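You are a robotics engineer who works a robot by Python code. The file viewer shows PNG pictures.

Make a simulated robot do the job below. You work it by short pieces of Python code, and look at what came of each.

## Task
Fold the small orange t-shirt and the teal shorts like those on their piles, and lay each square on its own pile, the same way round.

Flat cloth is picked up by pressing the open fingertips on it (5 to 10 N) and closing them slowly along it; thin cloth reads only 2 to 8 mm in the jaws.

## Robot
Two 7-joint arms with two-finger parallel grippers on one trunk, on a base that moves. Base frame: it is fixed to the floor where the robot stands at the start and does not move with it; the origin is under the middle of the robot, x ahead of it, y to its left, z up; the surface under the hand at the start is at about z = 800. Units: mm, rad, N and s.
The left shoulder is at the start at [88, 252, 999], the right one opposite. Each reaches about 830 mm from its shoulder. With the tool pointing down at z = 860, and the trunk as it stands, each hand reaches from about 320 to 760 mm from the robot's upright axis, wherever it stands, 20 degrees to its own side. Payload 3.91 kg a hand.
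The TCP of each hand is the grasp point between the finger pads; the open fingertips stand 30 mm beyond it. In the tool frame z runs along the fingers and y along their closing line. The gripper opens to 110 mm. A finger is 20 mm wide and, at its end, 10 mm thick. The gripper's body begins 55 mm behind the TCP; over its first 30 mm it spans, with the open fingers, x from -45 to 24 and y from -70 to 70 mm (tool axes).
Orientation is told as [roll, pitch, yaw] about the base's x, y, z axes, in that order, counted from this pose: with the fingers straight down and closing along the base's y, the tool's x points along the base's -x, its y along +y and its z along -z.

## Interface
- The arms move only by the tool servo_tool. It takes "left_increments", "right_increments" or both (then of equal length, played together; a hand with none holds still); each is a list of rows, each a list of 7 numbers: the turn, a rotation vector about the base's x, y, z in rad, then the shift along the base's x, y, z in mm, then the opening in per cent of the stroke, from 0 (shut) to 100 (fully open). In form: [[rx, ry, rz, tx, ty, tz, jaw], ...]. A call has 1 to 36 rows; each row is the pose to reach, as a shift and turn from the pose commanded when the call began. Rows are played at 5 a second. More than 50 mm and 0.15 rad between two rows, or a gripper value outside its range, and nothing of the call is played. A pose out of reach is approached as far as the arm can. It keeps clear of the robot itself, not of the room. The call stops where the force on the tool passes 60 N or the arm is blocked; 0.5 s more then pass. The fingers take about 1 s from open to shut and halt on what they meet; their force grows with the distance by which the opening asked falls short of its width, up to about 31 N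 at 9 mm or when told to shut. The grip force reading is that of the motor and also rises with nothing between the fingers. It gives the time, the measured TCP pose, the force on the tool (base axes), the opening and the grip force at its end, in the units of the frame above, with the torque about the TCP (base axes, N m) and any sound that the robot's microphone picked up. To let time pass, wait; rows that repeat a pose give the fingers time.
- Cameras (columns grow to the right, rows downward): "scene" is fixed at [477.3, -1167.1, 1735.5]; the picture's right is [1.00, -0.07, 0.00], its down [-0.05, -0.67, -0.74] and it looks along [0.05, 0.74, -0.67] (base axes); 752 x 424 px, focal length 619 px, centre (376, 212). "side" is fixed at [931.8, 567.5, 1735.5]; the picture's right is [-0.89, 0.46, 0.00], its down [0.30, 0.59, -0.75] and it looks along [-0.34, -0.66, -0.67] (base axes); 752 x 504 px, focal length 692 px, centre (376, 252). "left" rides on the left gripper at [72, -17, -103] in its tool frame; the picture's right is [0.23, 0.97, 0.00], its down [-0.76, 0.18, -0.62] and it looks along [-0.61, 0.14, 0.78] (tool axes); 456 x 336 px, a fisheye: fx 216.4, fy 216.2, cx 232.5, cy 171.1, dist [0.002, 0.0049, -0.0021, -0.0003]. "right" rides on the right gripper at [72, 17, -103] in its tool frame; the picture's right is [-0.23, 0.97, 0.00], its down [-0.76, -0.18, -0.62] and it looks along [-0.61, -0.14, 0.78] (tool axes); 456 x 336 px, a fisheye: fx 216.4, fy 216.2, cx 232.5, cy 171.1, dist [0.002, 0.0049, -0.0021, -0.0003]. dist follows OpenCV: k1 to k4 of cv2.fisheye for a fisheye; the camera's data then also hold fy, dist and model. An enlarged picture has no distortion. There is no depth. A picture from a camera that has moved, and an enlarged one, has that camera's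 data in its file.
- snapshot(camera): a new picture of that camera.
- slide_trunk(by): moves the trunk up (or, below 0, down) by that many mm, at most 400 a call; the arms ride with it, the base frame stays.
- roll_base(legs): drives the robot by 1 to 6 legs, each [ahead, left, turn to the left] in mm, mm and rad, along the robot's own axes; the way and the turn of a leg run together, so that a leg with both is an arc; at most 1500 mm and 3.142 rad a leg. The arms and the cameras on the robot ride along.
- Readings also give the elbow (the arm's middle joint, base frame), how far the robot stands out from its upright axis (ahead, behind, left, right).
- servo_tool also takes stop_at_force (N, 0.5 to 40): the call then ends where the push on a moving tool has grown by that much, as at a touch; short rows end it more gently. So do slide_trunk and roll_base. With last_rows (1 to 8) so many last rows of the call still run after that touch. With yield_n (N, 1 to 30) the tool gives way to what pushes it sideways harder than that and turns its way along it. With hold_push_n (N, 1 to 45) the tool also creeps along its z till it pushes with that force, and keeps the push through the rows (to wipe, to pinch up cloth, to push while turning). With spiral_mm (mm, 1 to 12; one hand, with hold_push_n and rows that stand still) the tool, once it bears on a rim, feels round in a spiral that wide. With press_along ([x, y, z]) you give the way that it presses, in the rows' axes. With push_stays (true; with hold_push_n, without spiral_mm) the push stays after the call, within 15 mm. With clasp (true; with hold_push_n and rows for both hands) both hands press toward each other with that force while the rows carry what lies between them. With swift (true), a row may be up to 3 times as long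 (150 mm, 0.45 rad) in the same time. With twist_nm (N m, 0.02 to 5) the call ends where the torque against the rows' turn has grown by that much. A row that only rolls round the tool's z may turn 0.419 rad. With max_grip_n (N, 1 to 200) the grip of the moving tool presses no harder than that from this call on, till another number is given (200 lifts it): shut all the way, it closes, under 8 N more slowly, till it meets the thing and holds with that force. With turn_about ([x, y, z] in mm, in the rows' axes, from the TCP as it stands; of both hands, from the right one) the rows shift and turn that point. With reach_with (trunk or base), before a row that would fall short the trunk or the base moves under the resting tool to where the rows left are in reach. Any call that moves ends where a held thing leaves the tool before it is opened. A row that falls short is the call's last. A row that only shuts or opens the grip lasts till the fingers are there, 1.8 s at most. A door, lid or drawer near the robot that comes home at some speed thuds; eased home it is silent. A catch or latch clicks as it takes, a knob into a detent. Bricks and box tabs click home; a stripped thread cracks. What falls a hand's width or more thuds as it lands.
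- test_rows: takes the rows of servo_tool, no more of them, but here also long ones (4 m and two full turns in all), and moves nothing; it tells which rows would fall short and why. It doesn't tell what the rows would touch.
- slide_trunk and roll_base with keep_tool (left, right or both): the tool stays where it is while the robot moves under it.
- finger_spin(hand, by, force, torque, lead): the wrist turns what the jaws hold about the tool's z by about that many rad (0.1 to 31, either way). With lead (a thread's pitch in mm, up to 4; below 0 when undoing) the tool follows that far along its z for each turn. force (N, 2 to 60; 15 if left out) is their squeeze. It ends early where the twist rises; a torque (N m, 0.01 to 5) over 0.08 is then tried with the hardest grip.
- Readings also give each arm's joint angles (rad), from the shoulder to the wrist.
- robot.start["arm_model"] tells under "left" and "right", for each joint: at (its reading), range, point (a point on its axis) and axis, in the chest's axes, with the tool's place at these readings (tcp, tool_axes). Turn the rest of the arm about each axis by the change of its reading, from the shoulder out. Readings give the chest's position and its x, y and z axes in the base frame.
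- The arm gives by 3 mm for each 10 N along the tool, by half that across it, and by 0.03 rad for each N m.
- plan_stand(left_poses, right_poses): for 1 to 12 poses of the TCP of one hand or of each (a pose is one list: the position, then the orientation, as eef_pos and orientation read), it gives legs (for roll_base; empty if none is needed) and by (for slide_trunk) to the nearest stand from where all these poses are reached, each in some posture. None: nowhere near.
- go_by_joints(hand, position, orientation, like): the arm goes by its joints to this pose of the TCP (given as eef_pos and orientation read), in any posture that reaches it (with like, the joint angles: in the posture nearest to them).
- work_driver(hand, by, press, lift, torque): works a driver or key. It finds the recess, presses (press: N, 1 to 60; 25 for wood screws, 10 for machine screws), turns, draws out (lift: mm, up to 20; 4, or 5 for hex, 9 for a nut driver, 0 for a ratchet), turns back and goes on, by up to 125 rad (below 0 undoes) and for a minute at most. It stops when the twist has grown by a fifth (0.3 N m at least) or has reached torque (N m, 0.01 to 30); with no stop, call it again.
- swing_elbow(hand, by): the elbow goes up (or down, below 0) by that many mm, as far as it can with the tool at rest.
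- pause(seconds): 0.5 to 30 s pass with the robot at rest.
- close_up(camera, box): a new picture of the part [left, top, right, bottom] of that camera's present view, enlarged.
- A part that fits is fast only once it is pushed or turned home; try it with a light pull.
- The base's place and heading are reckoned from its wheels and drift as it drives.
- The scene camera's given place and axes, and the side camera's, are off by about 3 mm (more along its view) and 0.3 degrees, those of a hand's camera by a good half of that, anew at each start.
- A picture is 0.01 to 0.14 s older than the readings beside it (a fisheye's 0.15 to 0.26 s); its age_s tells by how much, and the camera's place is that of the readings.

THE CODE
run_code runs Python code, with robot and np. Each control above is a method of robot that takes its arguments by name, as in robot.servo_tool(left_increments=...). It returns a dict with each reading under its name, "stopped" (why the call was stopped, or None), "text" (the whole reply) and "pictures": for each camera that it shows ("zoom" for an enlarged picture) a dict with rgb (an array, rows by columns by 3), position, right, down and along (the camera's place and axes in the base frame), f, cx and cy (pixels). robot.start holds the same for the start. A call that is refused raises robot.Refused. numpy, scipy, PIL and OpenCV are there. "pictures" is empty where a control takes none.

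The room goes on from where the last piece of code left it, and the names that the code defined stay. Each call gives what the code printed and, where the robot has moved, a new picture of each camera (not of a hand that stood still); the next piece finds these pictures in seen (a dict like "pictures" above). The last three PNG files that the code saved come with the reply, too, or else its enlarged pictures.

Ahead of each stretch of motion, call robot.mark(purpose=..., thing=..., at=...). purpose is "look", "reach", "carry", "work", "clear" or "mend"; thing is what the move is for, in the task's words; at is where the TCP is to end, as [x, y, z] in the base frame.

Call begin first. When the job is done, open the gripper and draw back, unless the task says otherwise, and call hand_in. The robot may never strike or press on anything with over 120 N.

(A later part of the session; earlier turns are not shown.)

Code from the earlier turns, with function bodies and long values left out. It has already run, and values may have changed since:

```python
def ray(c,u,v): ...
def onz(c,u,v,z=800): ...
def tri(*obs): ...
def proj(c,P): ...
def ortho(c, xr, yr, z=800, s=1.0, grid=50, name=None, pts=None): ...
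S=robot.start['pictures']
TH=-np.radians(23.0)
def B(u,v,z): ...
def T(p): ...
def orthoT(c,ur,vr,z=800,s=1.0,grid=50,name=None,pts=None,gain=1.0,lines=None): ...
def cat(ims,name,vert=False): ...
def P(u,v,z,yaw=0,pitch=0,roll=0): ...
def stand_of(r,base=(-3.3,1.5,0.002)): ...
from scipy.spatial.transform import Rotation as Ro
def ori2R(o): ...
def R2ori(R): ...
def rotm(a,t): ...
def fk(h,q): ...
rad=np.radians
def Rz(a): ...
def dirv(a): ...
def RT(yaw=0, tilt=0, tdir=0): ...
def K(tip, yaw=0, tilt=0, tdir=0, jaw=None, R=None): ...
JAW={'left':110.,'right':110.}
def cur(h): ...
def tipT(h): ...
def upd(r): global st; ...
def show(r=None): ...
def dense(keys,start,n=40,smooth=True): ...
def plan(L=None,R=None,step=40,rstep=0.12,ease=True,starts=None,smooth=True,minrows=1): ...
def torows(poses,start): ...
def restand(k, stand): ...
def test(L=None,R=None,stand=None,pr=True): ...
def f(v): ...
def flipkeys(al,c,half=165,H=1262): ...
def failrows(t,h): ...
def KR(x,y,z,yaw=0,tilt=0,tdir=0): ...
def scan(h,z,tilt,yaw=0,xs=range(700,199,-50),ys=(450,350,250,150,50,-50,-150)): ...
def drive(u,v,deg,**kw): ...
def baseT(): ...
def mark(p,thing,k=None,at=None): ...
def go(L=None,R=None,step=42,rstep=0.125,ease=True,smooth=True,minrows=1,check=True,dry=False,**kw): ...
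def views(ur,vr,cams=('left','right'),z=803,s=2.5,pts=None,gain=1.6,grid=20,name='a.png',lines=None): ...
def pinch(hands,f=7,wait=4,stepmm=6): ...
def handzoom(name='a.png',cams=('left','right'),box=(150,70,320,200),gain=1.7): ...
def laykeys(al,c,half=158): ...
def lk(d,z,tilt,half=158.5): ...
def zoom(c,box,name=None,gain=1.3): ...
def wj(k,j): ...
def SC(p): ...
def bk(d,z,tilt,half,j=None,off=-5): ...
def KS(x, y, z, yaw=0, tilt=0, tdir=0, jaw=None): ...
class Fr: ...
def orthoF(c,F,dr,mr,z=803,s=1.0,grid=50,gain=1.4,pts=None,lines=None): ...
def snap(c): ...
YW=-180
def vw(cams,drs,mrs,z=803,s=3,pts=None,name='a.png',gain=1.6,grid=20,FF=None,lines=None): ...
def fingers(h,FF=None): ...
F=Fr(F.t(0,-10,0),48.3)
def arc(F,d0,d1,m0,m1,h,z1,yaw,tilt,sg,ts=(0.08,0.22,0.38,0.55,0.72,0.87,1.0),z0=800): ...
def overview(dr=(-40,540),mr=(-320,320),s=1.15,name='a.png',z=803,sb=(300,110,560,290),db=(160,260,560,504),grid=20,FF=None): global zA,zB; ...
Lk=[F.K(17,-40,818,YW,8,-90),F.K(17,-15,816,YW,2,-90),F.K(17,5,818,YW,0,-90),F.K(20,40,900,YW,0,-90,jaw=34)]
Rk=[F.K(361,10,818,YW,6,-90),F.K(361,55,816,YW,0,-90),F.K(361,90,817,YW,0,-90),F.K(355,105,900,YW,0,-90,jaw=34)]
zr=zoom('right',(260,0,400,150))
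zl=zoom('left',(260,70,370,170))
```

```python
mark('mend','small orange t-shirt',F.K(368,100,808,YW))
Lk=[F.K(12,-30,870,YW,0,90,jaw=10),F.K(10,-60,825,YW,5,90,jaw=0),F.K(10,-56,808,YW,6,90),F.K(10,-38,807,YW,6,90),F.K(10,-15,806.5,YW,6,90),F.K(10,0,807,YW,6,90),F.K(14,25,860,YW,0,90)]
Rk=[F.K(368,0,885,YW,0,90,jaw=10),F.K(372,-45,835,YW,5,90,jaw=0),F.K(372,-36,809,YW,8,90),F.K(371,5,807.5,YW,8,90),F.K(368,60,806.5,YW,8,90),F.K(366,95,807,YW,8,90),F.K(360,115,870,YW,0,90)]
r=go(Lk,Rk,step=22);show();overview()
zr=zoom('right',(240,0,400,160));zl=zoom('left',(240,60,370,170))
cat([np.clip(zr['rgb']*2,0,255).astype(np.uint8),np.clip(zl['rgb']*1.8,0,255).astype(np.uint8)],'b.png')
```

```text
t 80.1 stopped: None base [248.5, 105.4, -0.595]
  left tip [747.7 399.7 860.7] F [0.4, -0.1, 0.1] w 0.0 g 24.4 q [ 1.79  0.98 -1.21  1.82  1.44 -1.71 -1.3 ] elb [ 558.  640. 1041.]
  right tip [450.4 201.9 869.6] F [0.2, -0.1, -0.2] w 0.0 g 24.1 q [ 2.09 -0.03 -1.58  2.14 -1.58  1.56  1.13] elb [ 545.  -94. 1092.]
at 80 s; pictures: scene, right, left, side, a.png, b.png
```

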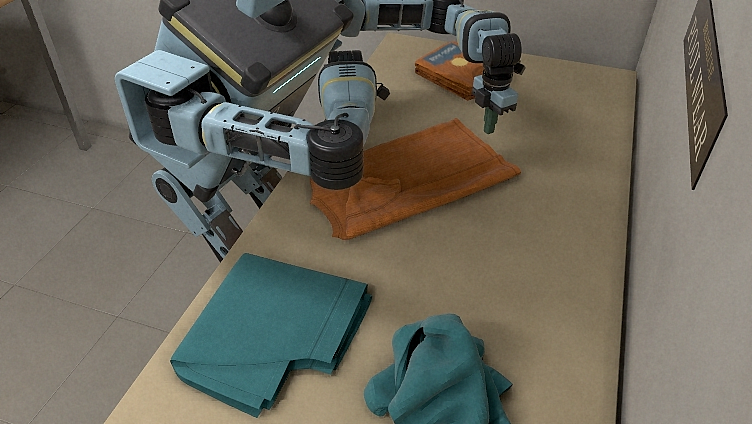

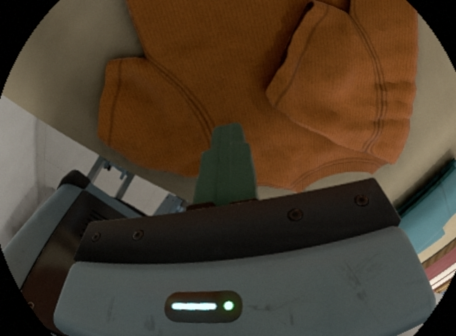

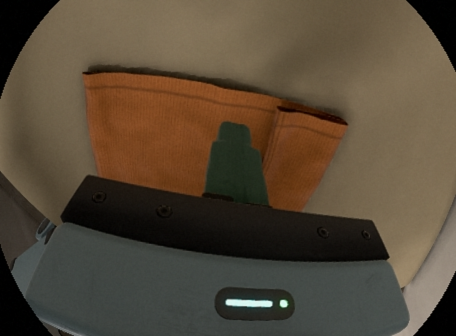

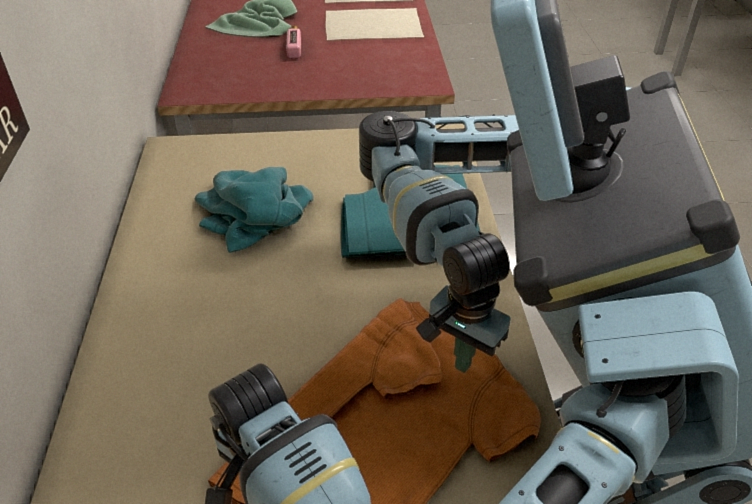

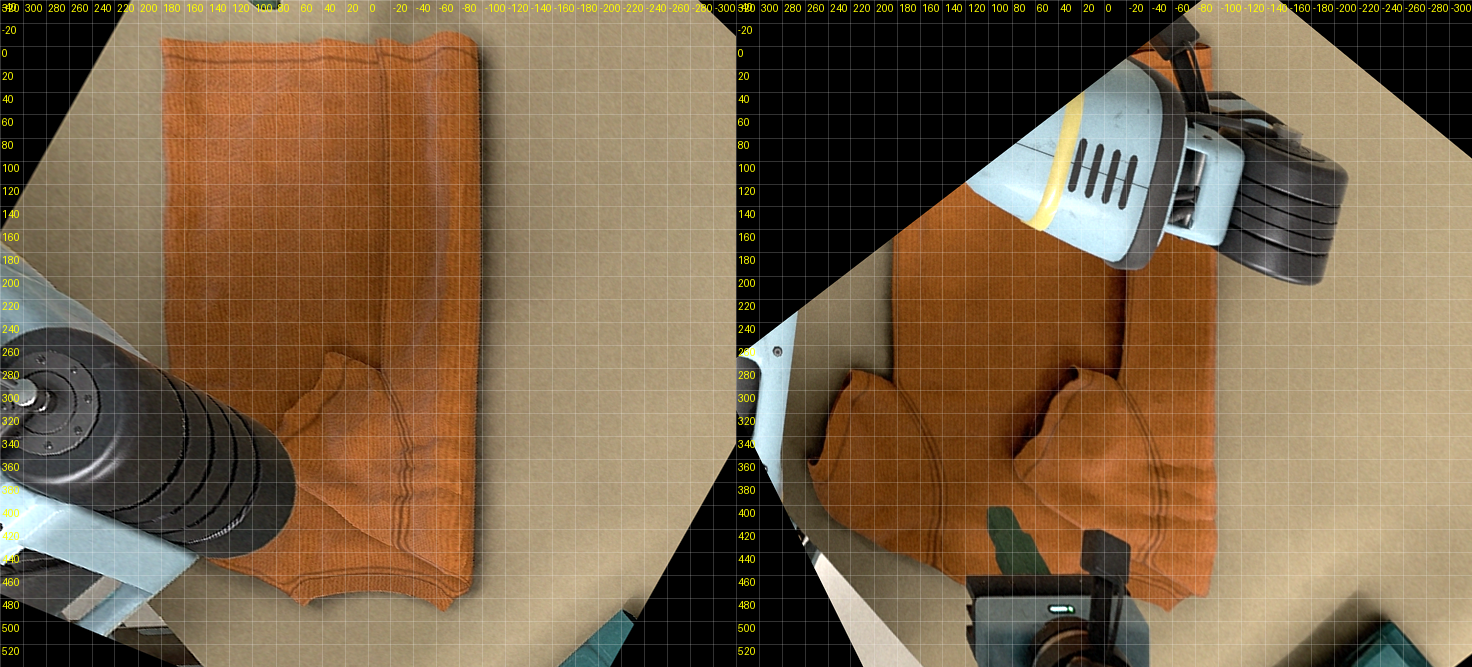

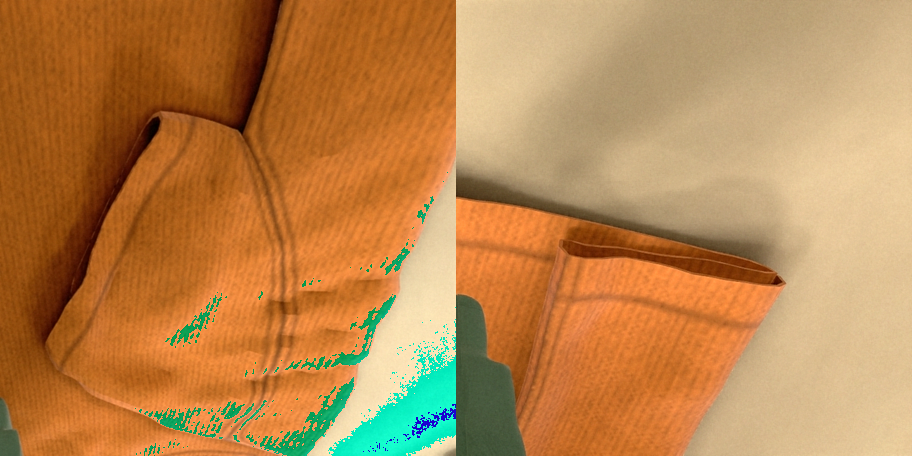

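```python
print(F.t(365,240,0),F.t(17,154,0))
Lk=[F.K(17,154,860,YW),F.K(17,154,800,YW)]+arc(F,17,17,154,58,36,818,YW,12,1,ts=(.5,1))+[F.K(10,0,807,YW,6,-90)]
Rk=[F.K(358,240,860,YW),F.K(358,240,800,YW)]+arc(F,358,358,240,-30,110,822,YW,20,1,ts=(.5,1))+[F.K(366,-90,810,YW,6,-90)]
for sd in[(30,300,-10),(50,300,-10),(50,330,-15),(70,300,-15),(40,270,-5),(60,350,-20)]: test(Lk,Rk,sd)
```

```text
[353.82093726 281.25827025   0.        ] [649.53198435 483.87854719   0.        ]
(30, 300, -10) every row is in reach
(50, 300, -10) every row is in reach
(50, 330, -15) every row is in reach
(70, 300, -15) every row is in reach
(40, 270, -5) every row is in reach
(60, 350, -20) every row is in reach
at 80 s; pictures: scene, side
```

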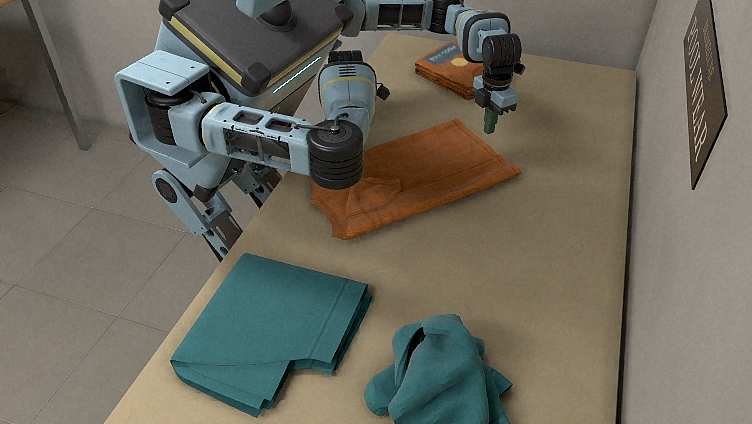

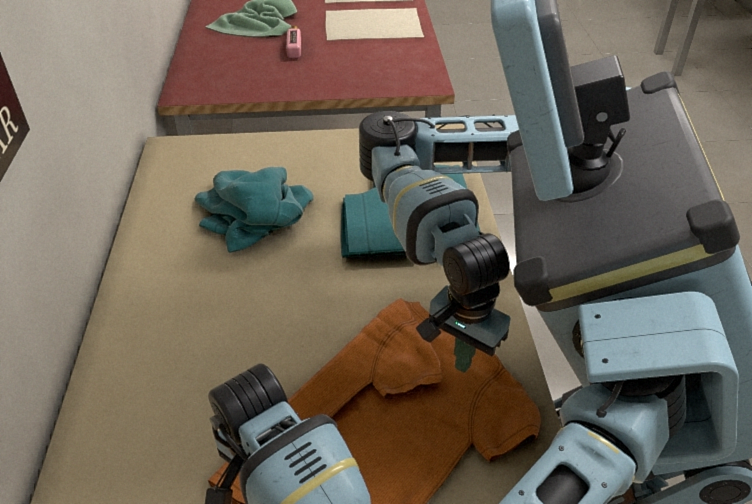

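```python
mark('reach','small orange t-shirt',F.K(358,240,800,YW))
r=drive(65,285,-11);print(r['stopped'],baseT())
r=go([F.K(17,154,845,YW,jaw=32)],[F.K(352,238,855,YW,jaw=30)],minrows=3);show()
vw(('left','right'),[(-60,140),(260,460)],[(-20,240),(100,330)],z=(803,808),pts=fingers('left')+fingers('right'))
def handzoom(name='a.png',cams=('left','right'),box=(150,70,320,200),gain=1.7):
    cat([np.clip(robot.close_up(camera=c,box=list(box))['pictures']['zoom']['rgb']*float(gain),0,255).astype(np.uint8) for c in cams],name)
handzoom('b.png',box=(130,20,340,190),gain=1.5)
```

```text
None [ 72.6 282.  -11. ]
t 82.7 stopped: None base [176.8, 231.6, -0.593]
  left tip [650.1 483.4 844.7] F [0.3, -0.2, 0.0] w 32.0 g 0.0 q [ 1.78  0.91 -1.23  1.71  1.39 -1.69 -1.35] elb [ 447.  715. 1034.]
  right tip [364.5 289.3 854.7] F [-0.1, 0.3, 0.2] w 29.9 g 0.0 q [ 2.07  0.   -1.61  2.05 -1.61  1.54  1.02] elb [ 424.  -14. 1084.]
at 83 s; pictures: scene, right, left, side, a.png, b.png
```

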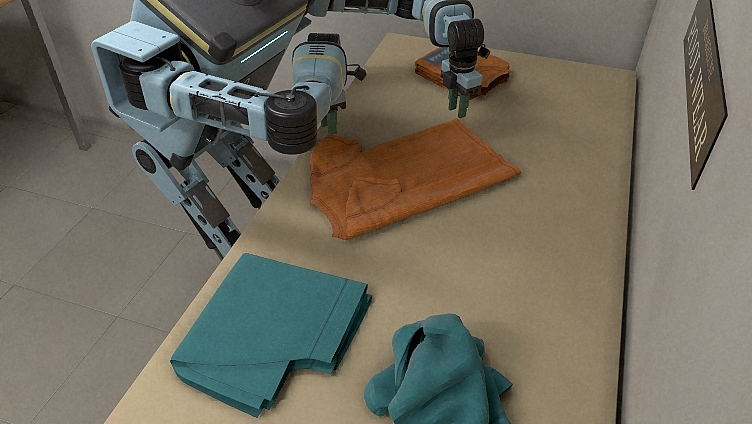

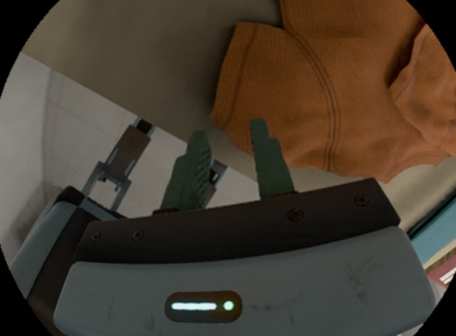

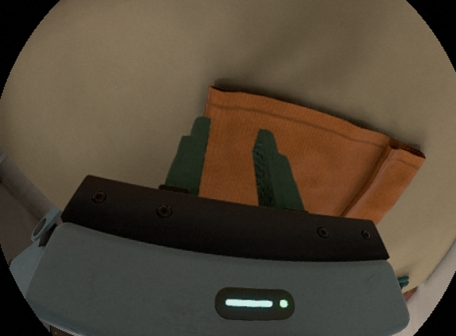

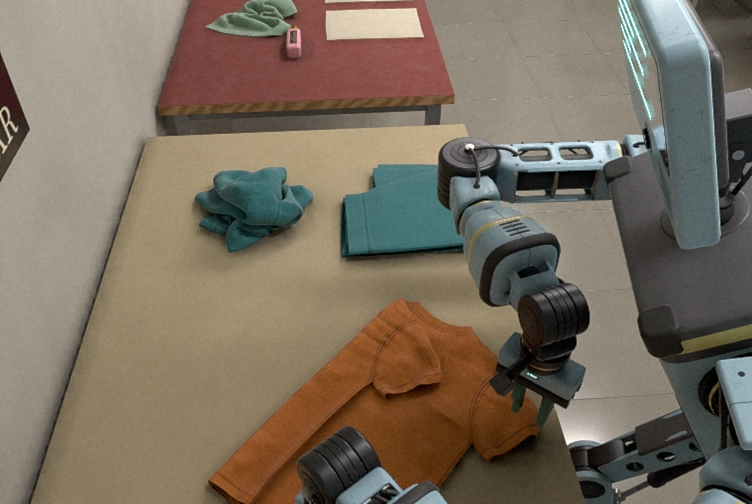

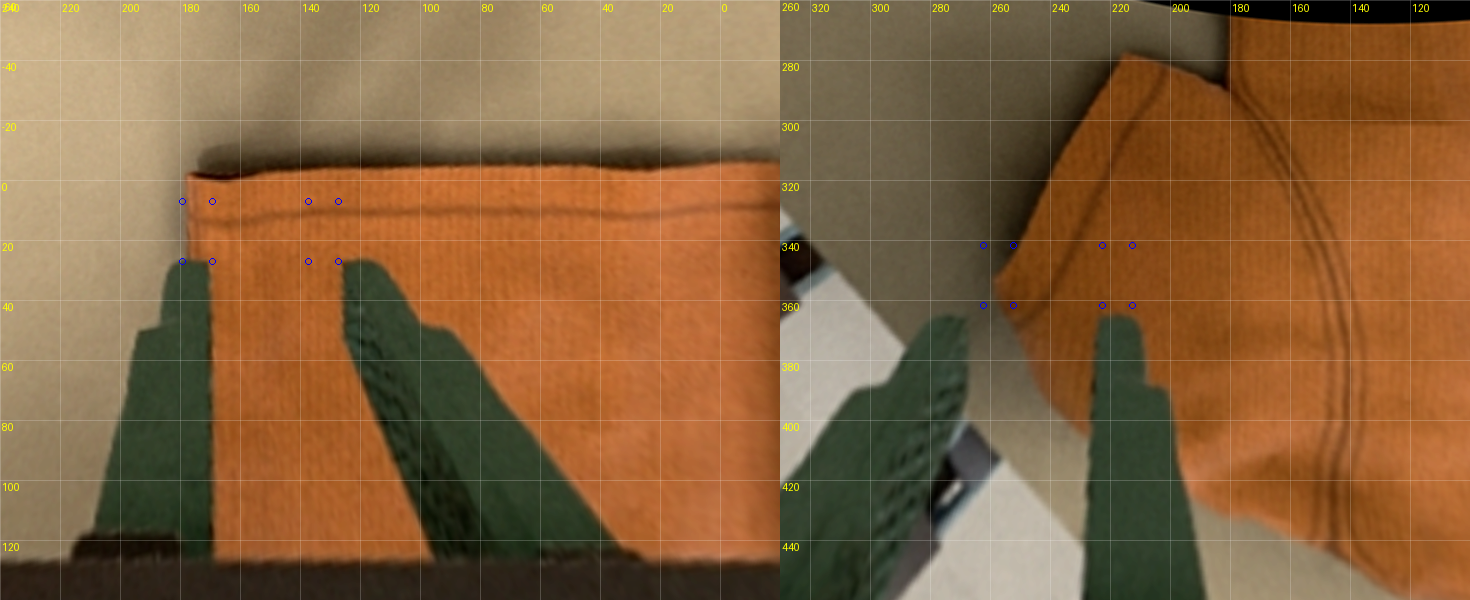

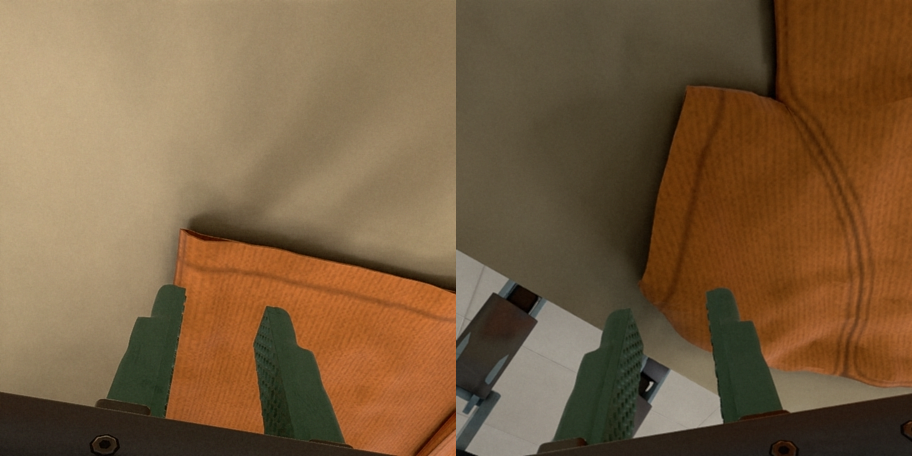

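```python
def pinch2(shifts,f=7,wait=3,stepmm=4.2,tail=3):
    # shifts: hand -> table-frame shift during the closing
    n=int(min(JAW[h] for h in shifts)/stepmm);A={}
    for h,s in shifts.items():
        s=B(s[0],s[1],0);j=JAW[h]/1.1
        A[h+'_increments']=[[0,0,0,0,0,0,j]]*wait+[[0,0,0,float(s[0]*(i+1)/n),float(s[1]*(i+1)/n),0,float(j*(1-(i+1)/n))] for i in range(n)]+[[0,0,0,float(s[0]),float(s[1]),0,0]]*tail
    r=upd(robot.servo_tool(**A,hold_push_n=f))
    for h in shifts: JAW[h]=0.
    if r['stopped']: print('STOPPED',r['stopped'])
    return r
r=go([F.K(15,151,825,YW),F.K(15,151,803,YW)],[F.K(352,234,830,YW),F.K(352,234,803,YW)],step=22)
r=pinch2({'left':-F.n*12,'right':-F.n*8});show();handzoom('b.png',box=(130,20,340,190),gain=1.5)
print(F.f(tipT('left')),F.f(tipT('right')))
vw(('left','right'),[(-60,140),(260,460)],[(-20,240),(100,330)],z=(803,805),pts=fingers('left')+fingers('right'),name='c.png');overview()
```

```text
t 86.6 stopped: None base [176.8, 231.6, -0.593]
  left tip [660.6 476.6 799.3] F [-3.1, 2.9, 8.3] w 3.2 g 3.7 q [ 1.71  0.86 -1.25  1.64  1.32 -1.61 -1.38] elb [ 452.  702. 1014.]
  right tip [370.4 283.4 799.6] F [-0.4, 2.1, 6.0] w 5.0 g 6.4 q [ 1.99  0.02 -1.73  2.03 -1.74  1.48  0.99] elb [ 421.  -19. 1054.]
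[ 15.1 140.9 799.3] [352.4 229.  799.6]
at 87 s; pictures: scene, right, left, side, b.png, c.png, a.png
```

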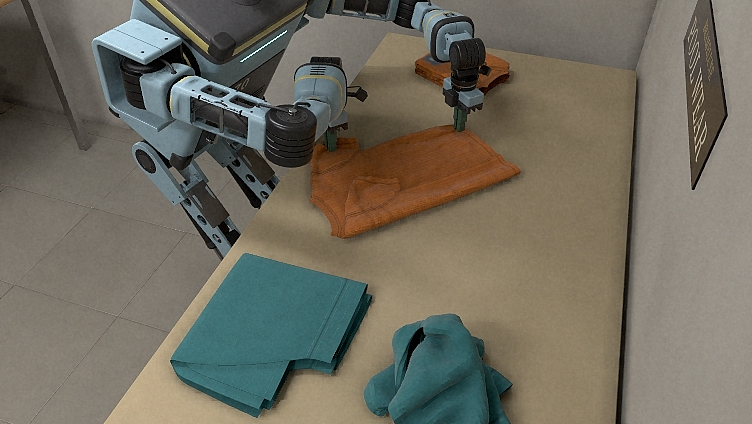

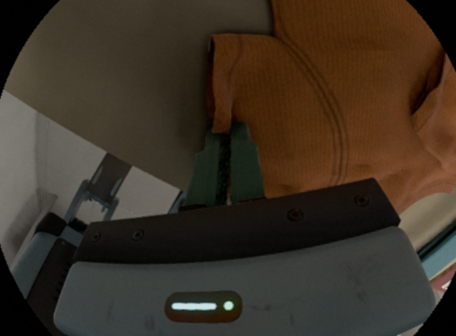

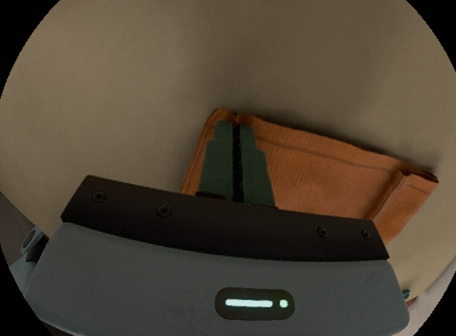

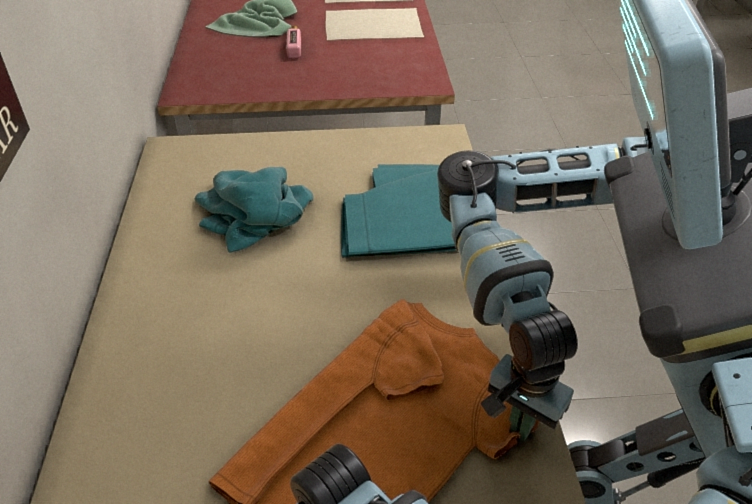

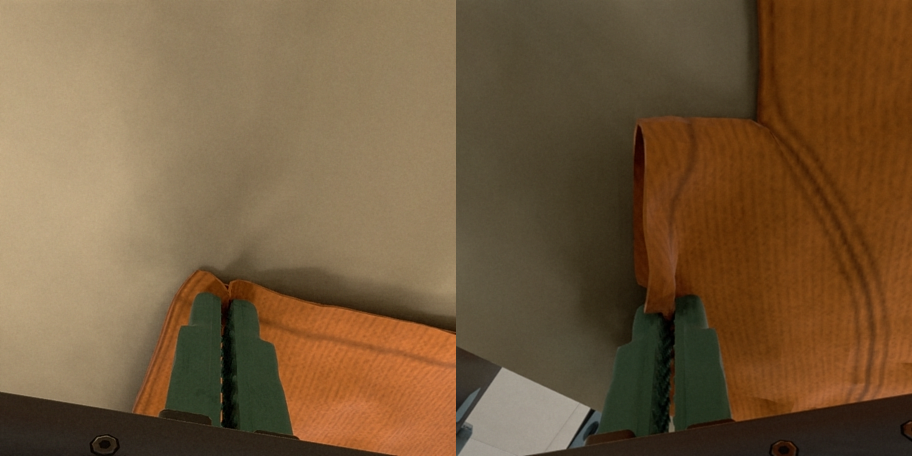

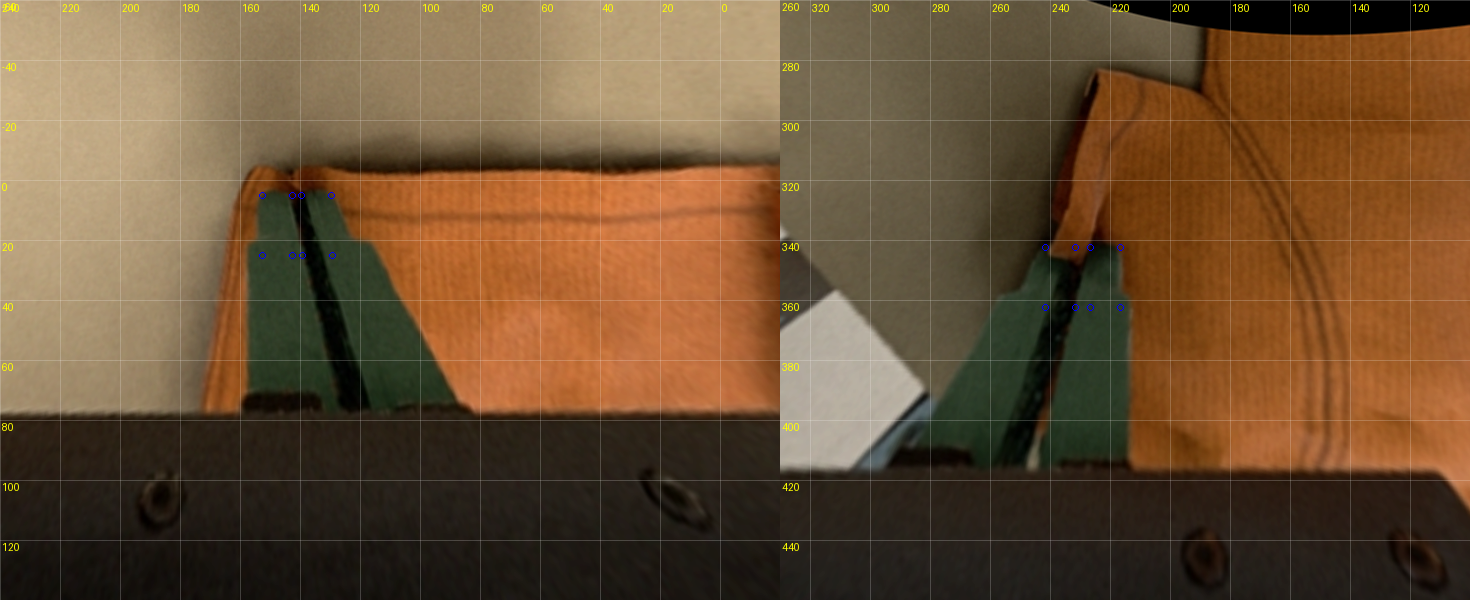

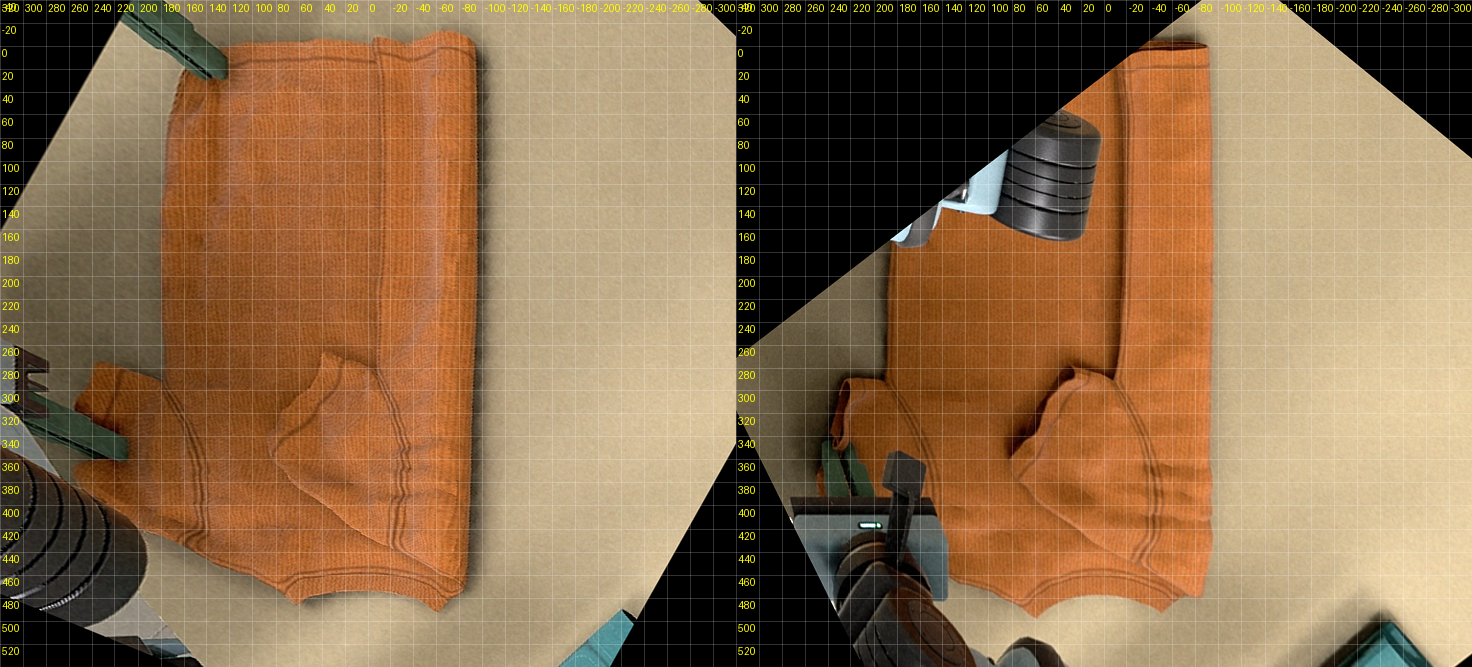

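```python
Lk=[F.K(15,141,806,YW)]+arc(F,15,15,141,61,36,818,YW,15,1)[1:];Rk=[F.K(352,229,808,YW)]+arc(F,352,352,229,0,102,826,YW,22,1)[1:]
mark('work','small orange t-shirt',Rk[-1])
r=go(Lk,Rk,step=24);show();overview()
```

```text
t 90.5 stopped: None base [176.8, 231.6, -0.593]
  left tip [721.2 422.6 814.7] F [0.1, -0.2, 0.1] w 1.8 g 31.1 q [ 1.88  0.41 -1.33  0.95  1.32 -1.84 -1.6 ] elb [ 511.  561. 1033.]
  right tip [543.5 129.6 823.6] F [0.0, -0.2, 0.3] w 4.3 g 4.6 q [ 1.9   0.39 -1.47  1.44 -1.38  1.57  0.  ] elb [ 380. -136. 1035.]
at 91 s; pictures: scene, right, left, side, a.png
```

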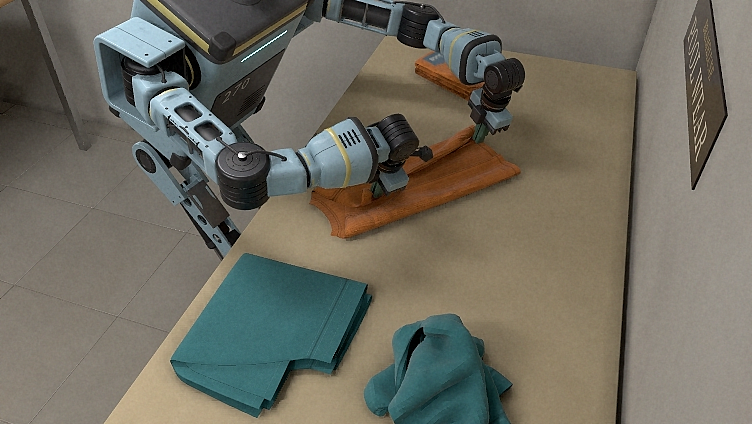

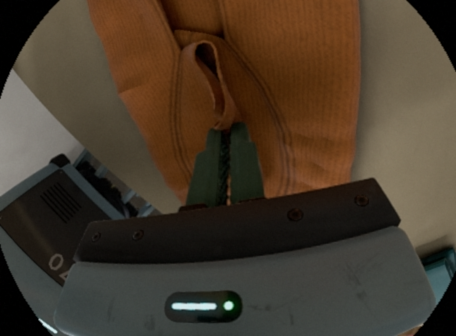

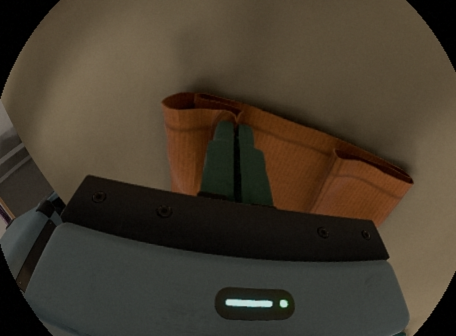

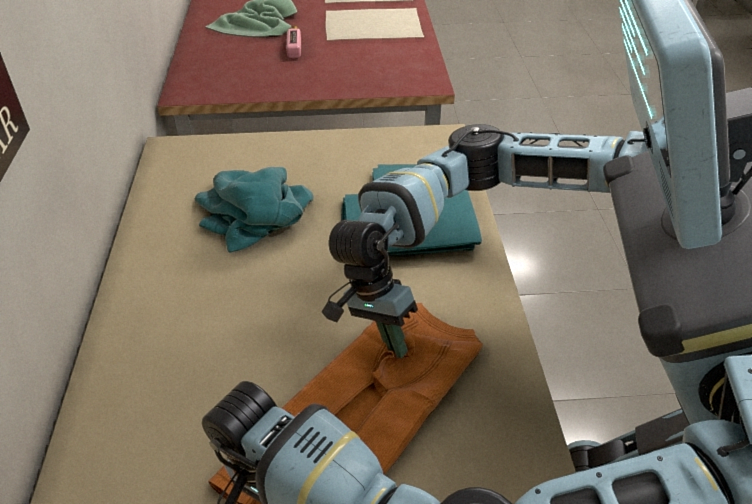

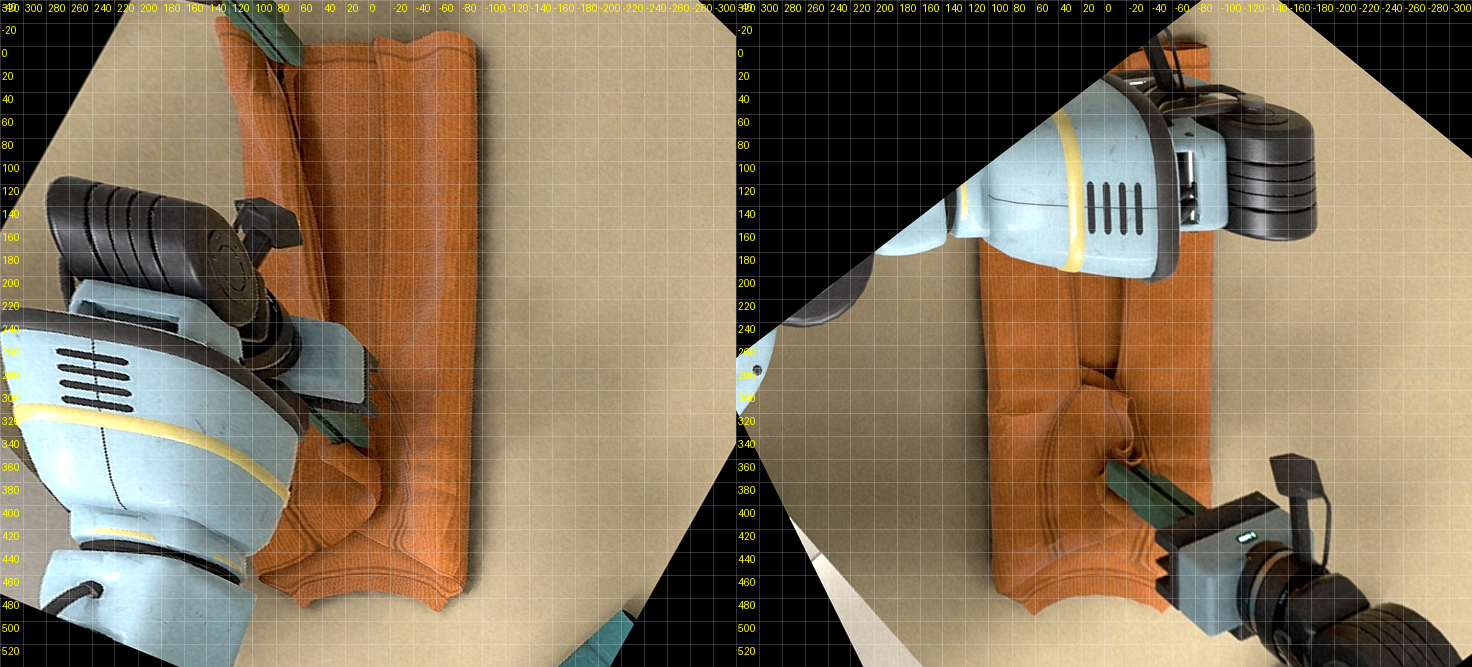

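```python
vw(('left','right'),[(-60,140),(200,400)],[(-120,140),(-120,140)],z=(808,810),pts=fingers('left')+fingers('right'),name='a.png',s=2.6)
handzoom('b.png',box=(140,20,340,190),gain=1.6);zoom('scene',(420,105,530,185),'c.png',1.5);
```

```text
at 91 s; pictures: a.png, b.png, c.png
```

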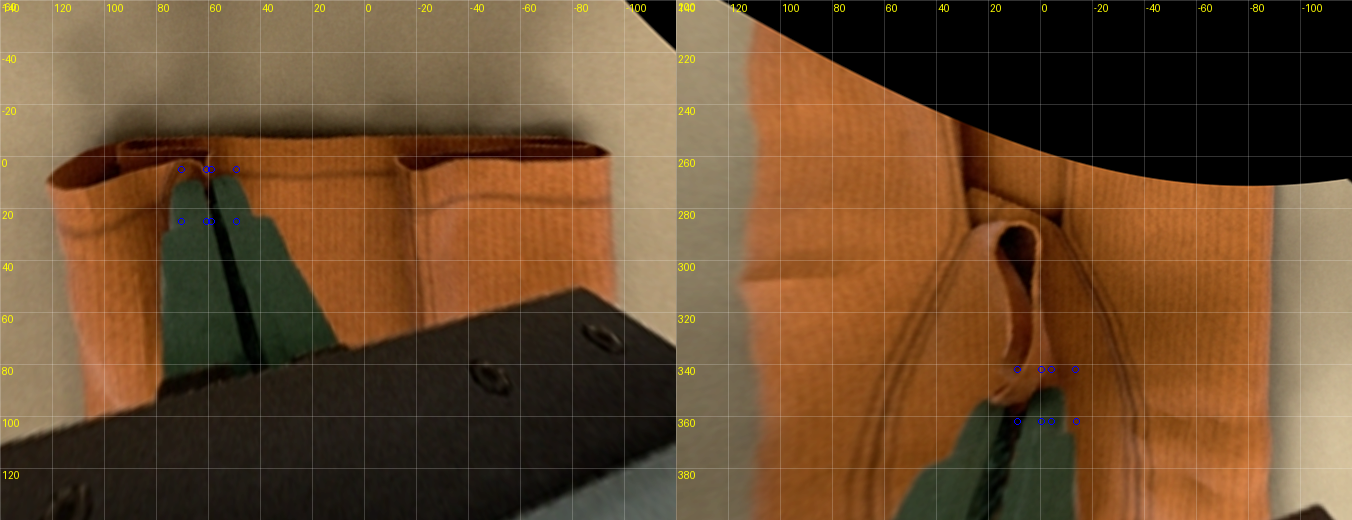

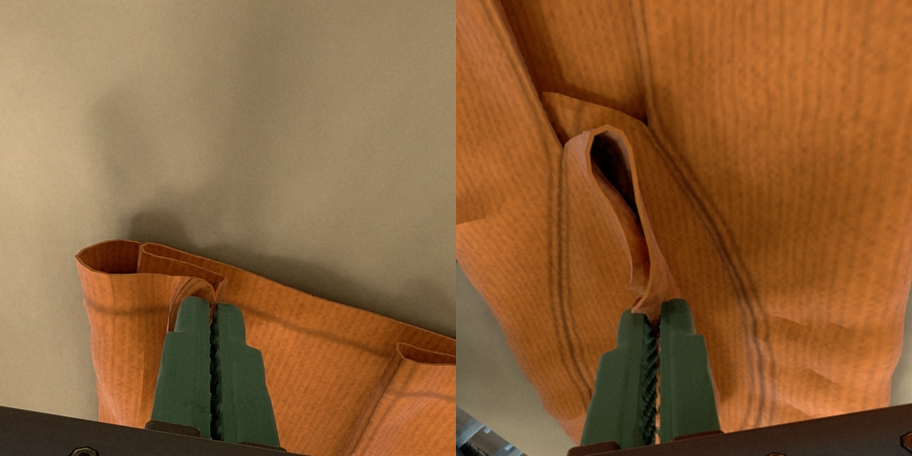

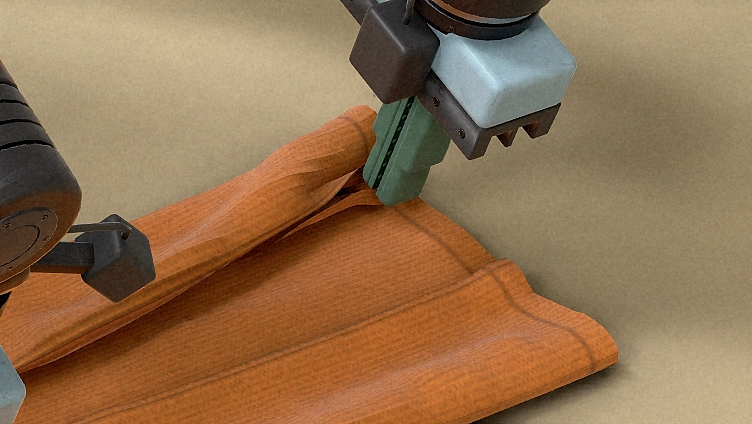

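```python
mark('work','small orange t-shirt',F.K(356,-85,812,YW))
r=go([F.K(15,52,816,YW,12,90)],[F.K(352,-12,822,YW,18,90)],minrows=2)
r=go([F.K(15,48,817,YW,10,90,jaw=16)],[F.K(352,-14,820,YW,12,90,jaw=22)],minrows=2)
Lk=[F.K(15,48,850,YW,4,90),F.K(14,82,848,YW,0,90,jaw=0),F.K(13,84,809,YW,4,-90),F.K(13,55,807,YW,4,-90),F.K(13,12,807,YW,4,-90),F.K(15,0,870,YW,0,-90,jaw=20)]
Rk=[F.K(354,-18,816,YW,4,90),F.K(357,-26,812,YW,0,90),F.K(359,-40,811,YW,3,-90),F.K(361,-60,811,YW,4,-90),F.K(362,-92,813,YW,4,-90),F.K(365,-100,880,YW,0,-90)]
r=go(Lk,Rk,step=20);show();overview()
handzoom('b.png',box=(60,10,340,190),gain=1.6)
```

```text
t 95.8 stopped: None base [176.8, 231.6, -0.593]
  left tip [765.8 383.  869.8] F [0.2, 0.0, -0.2] w 18.7 g 0.0 q [ 1.94  0.41 -1.23  0.97  1.29 -1.71 -1.59] elb [ 515.  560. 1054.]
  right tip [607.8  55.1 880. ] F [-0.1, -0.1, -0.1] w 21.6 g 0.0 q [ 2.09  0.44 -1.55  1.46 -1.58  1.6  -0.01] elb [ 379. -151. 1094.]
at 96 s; pictures: scene, right, left, side, a.png, b.png
```

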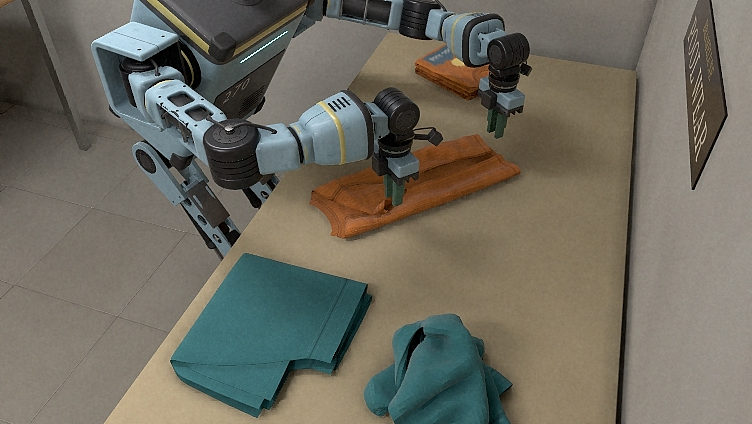

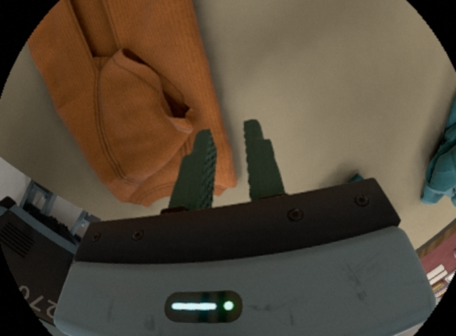

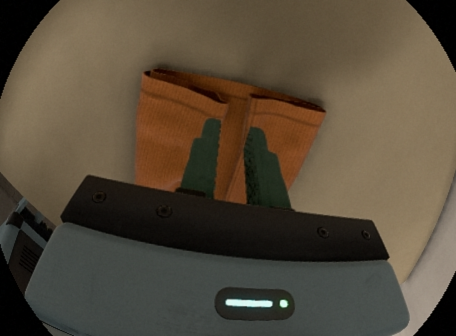

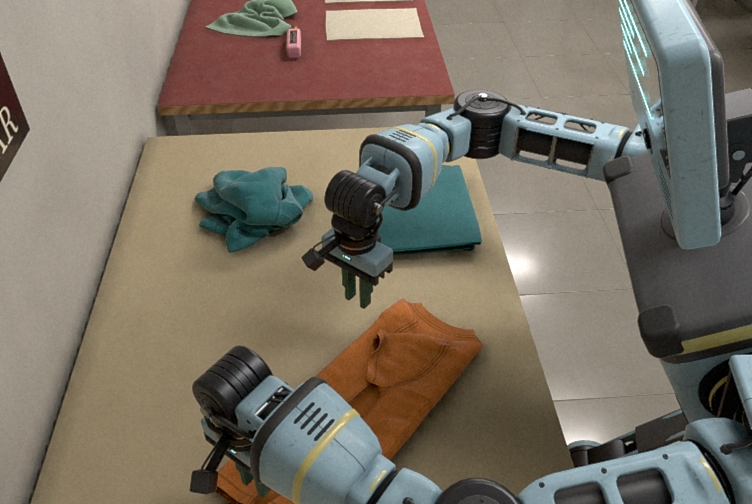

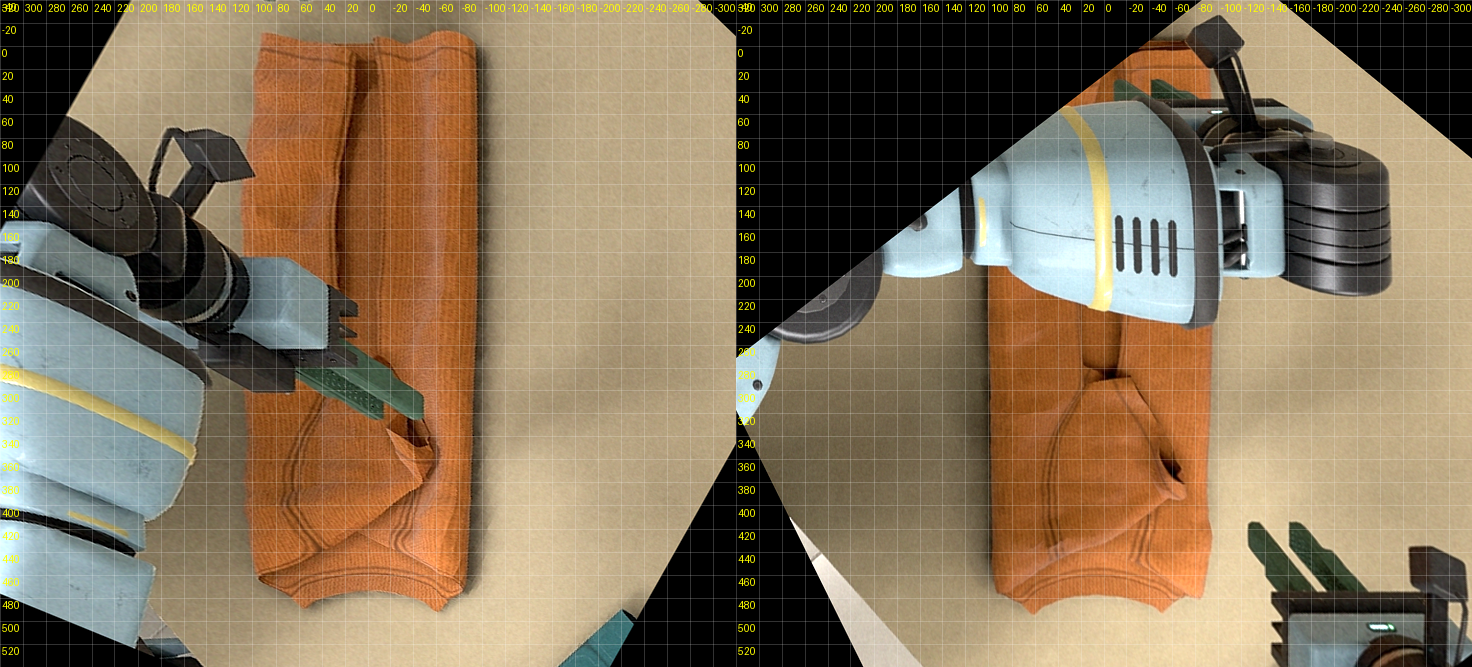

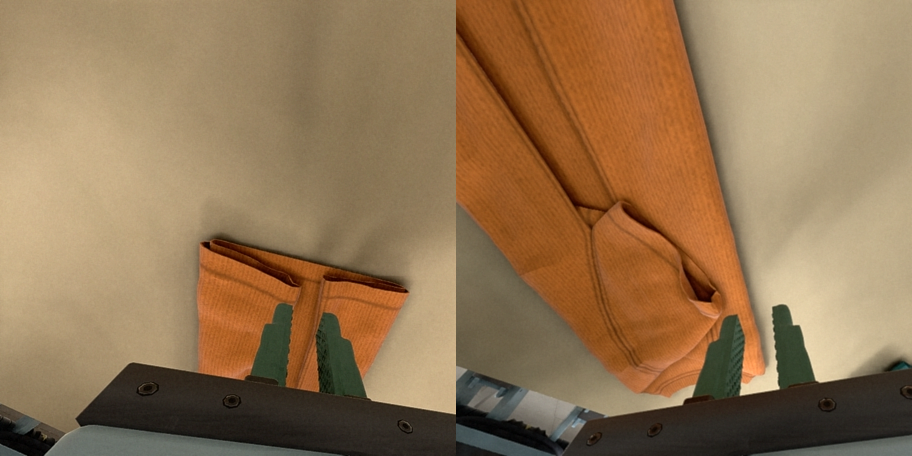

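```python
print('wall foot',T(onz(S['scene'],10,102,0)),T(onz(S['scene'],280,160,0)))
def KK(F,d,m,z,sg,tilt=0,out=9,jaw=None,yaw=-90):
    # closing along the strip; fingers lean inward by out, and toward +a by tilt
    Rm=Rz(TH)@Ro.from_rotvec(-F.n*rad(tilt)).as_matrix()@Rz(-TH)@RT(F.ang+yaw,out,F.ang-sg*90)
    return K(F.t(d,m,z),R=Rm,jaw=jaw)
def pair(F,d,z,tilt=0,mc=0,half=66,jaw=None,oL=9,oR=9): return KK(F,d,mc+half,z,1,tilt,oL,jaw),KK(F,d,mc-half,z,-1,tilt,oR,jaw)
def LR(ks): return [k[0] for k in ks],[k[1] for k in ks]
for sd in[(165,130,25),(160,100,30),(150,150,20)]:
  for o in(6,9,12):
    test(*LR([pair(F,60,900,0,2,100,oL=o,oR=o),pair(F,24,850,0,2,oL=o,oR=o),pair(F,24,800,0,2,oL=o,oR=o),pair(F,60,900,0,2,oL=o,oR=o),pair(F,150,985,10,2,oL=o,oR=o)]),sd)
```

```text
wall foot [-1805.65006434  1123.52891368     0.        ] [-2.60413926e+02  1.12630177e+03 -2.27373675e-13]
(165, 130, 25) every row is in reach
(165, 130, 25) every row is in reach
(165, 130, 25) every row is in reach
(160, 100, 30) every row is in reach
(160, 100, 30) every row is in reach
(160, 100, 30) every row is in reach
(150, 150, 20) right hand would fall short: row 2, 3 (row 2: the arm is stretched; short by 12.0 mm and 0.0 rad; another posture of the arm reaches the last pose; with reach_with the robot looks for a place from which the rows are in reach)
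(150, 150, 20) right hand would fall short: row 2, 3 (row 2: the arm is stretched; short by 20.0 mm and 0.0 rad; another posture of the arm reaches the last pose; with reach_with the robot looks for a place from which the rows are in reach)
(150, 150, 20) right hand would fall short: row 2, 3 (row 2: the arm is stretched; short by 28.0 mm and 0.0 rad; another posture of the arm reaches the last pose; with reach_with the robot looks for a place from which the rows are in reach)
at 96 s; pictures: scene, side
```

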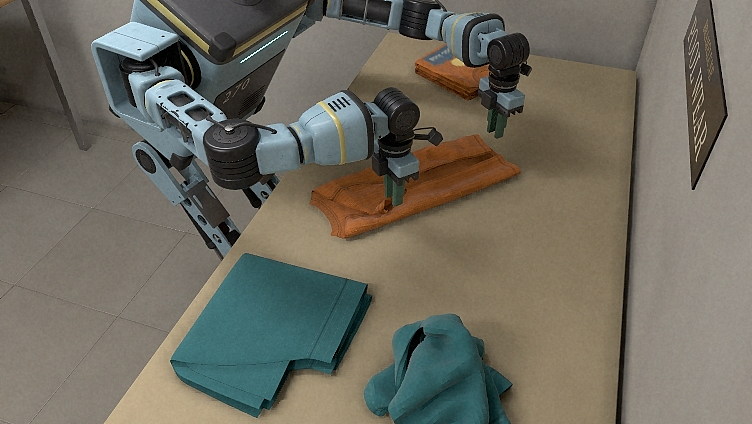

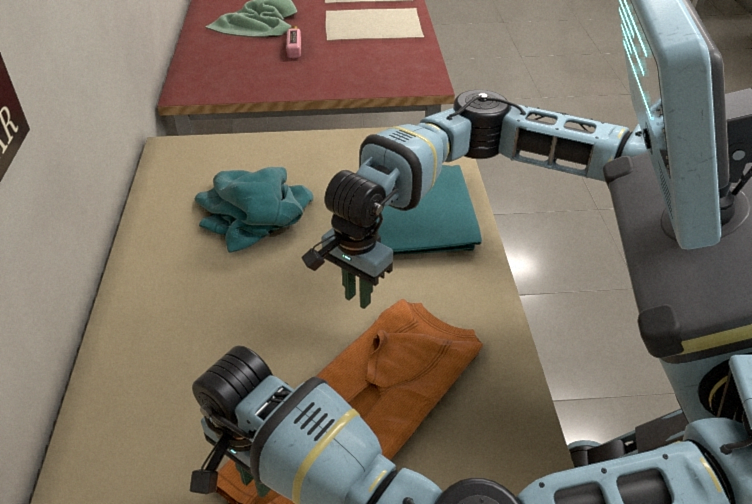

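```python
mark('reach','small orange t-shirt',pair(F,24,800,0,2)[0])
r=drive(160,125,26);print(r['stopped'],baseT())
r=go(*LR([pair(F,24,848,0,2,jaw=36,oL=8,oR=8)]));show()
vw(('left','right'),[(-60,160),(-60,160)],[(-120,140),(-120,140)],z=(806,806),pts=fingers('left')+fingers('right'),name='a.png',s=2.6)
overview(name='b.png')
```

```text
None [160.4 119.9  28.1]
t 100.5 stopped: None base [194.5, 47.5, 0.089]
  left tip [708.9 420.7 848. ] F [0.5, 0.1, 0.0] w 35.6 g 0.0 q [ 1.84  0.08 -1.16  1.04  1.19 -1.63 -0.35] elb [ 394.  528. 1020.]
  right tip [807.2 333.6 847.9] F [0.0, -0.2, 0.4] w 35.6 g 0.1 q [ 2.02  0.16 -1.49  0.7  -1.53  1.54 -1.39] elb [ 646.   67. 1072.]
at 101 s; pictures: scene, right, left, side, a.png, b.png
```

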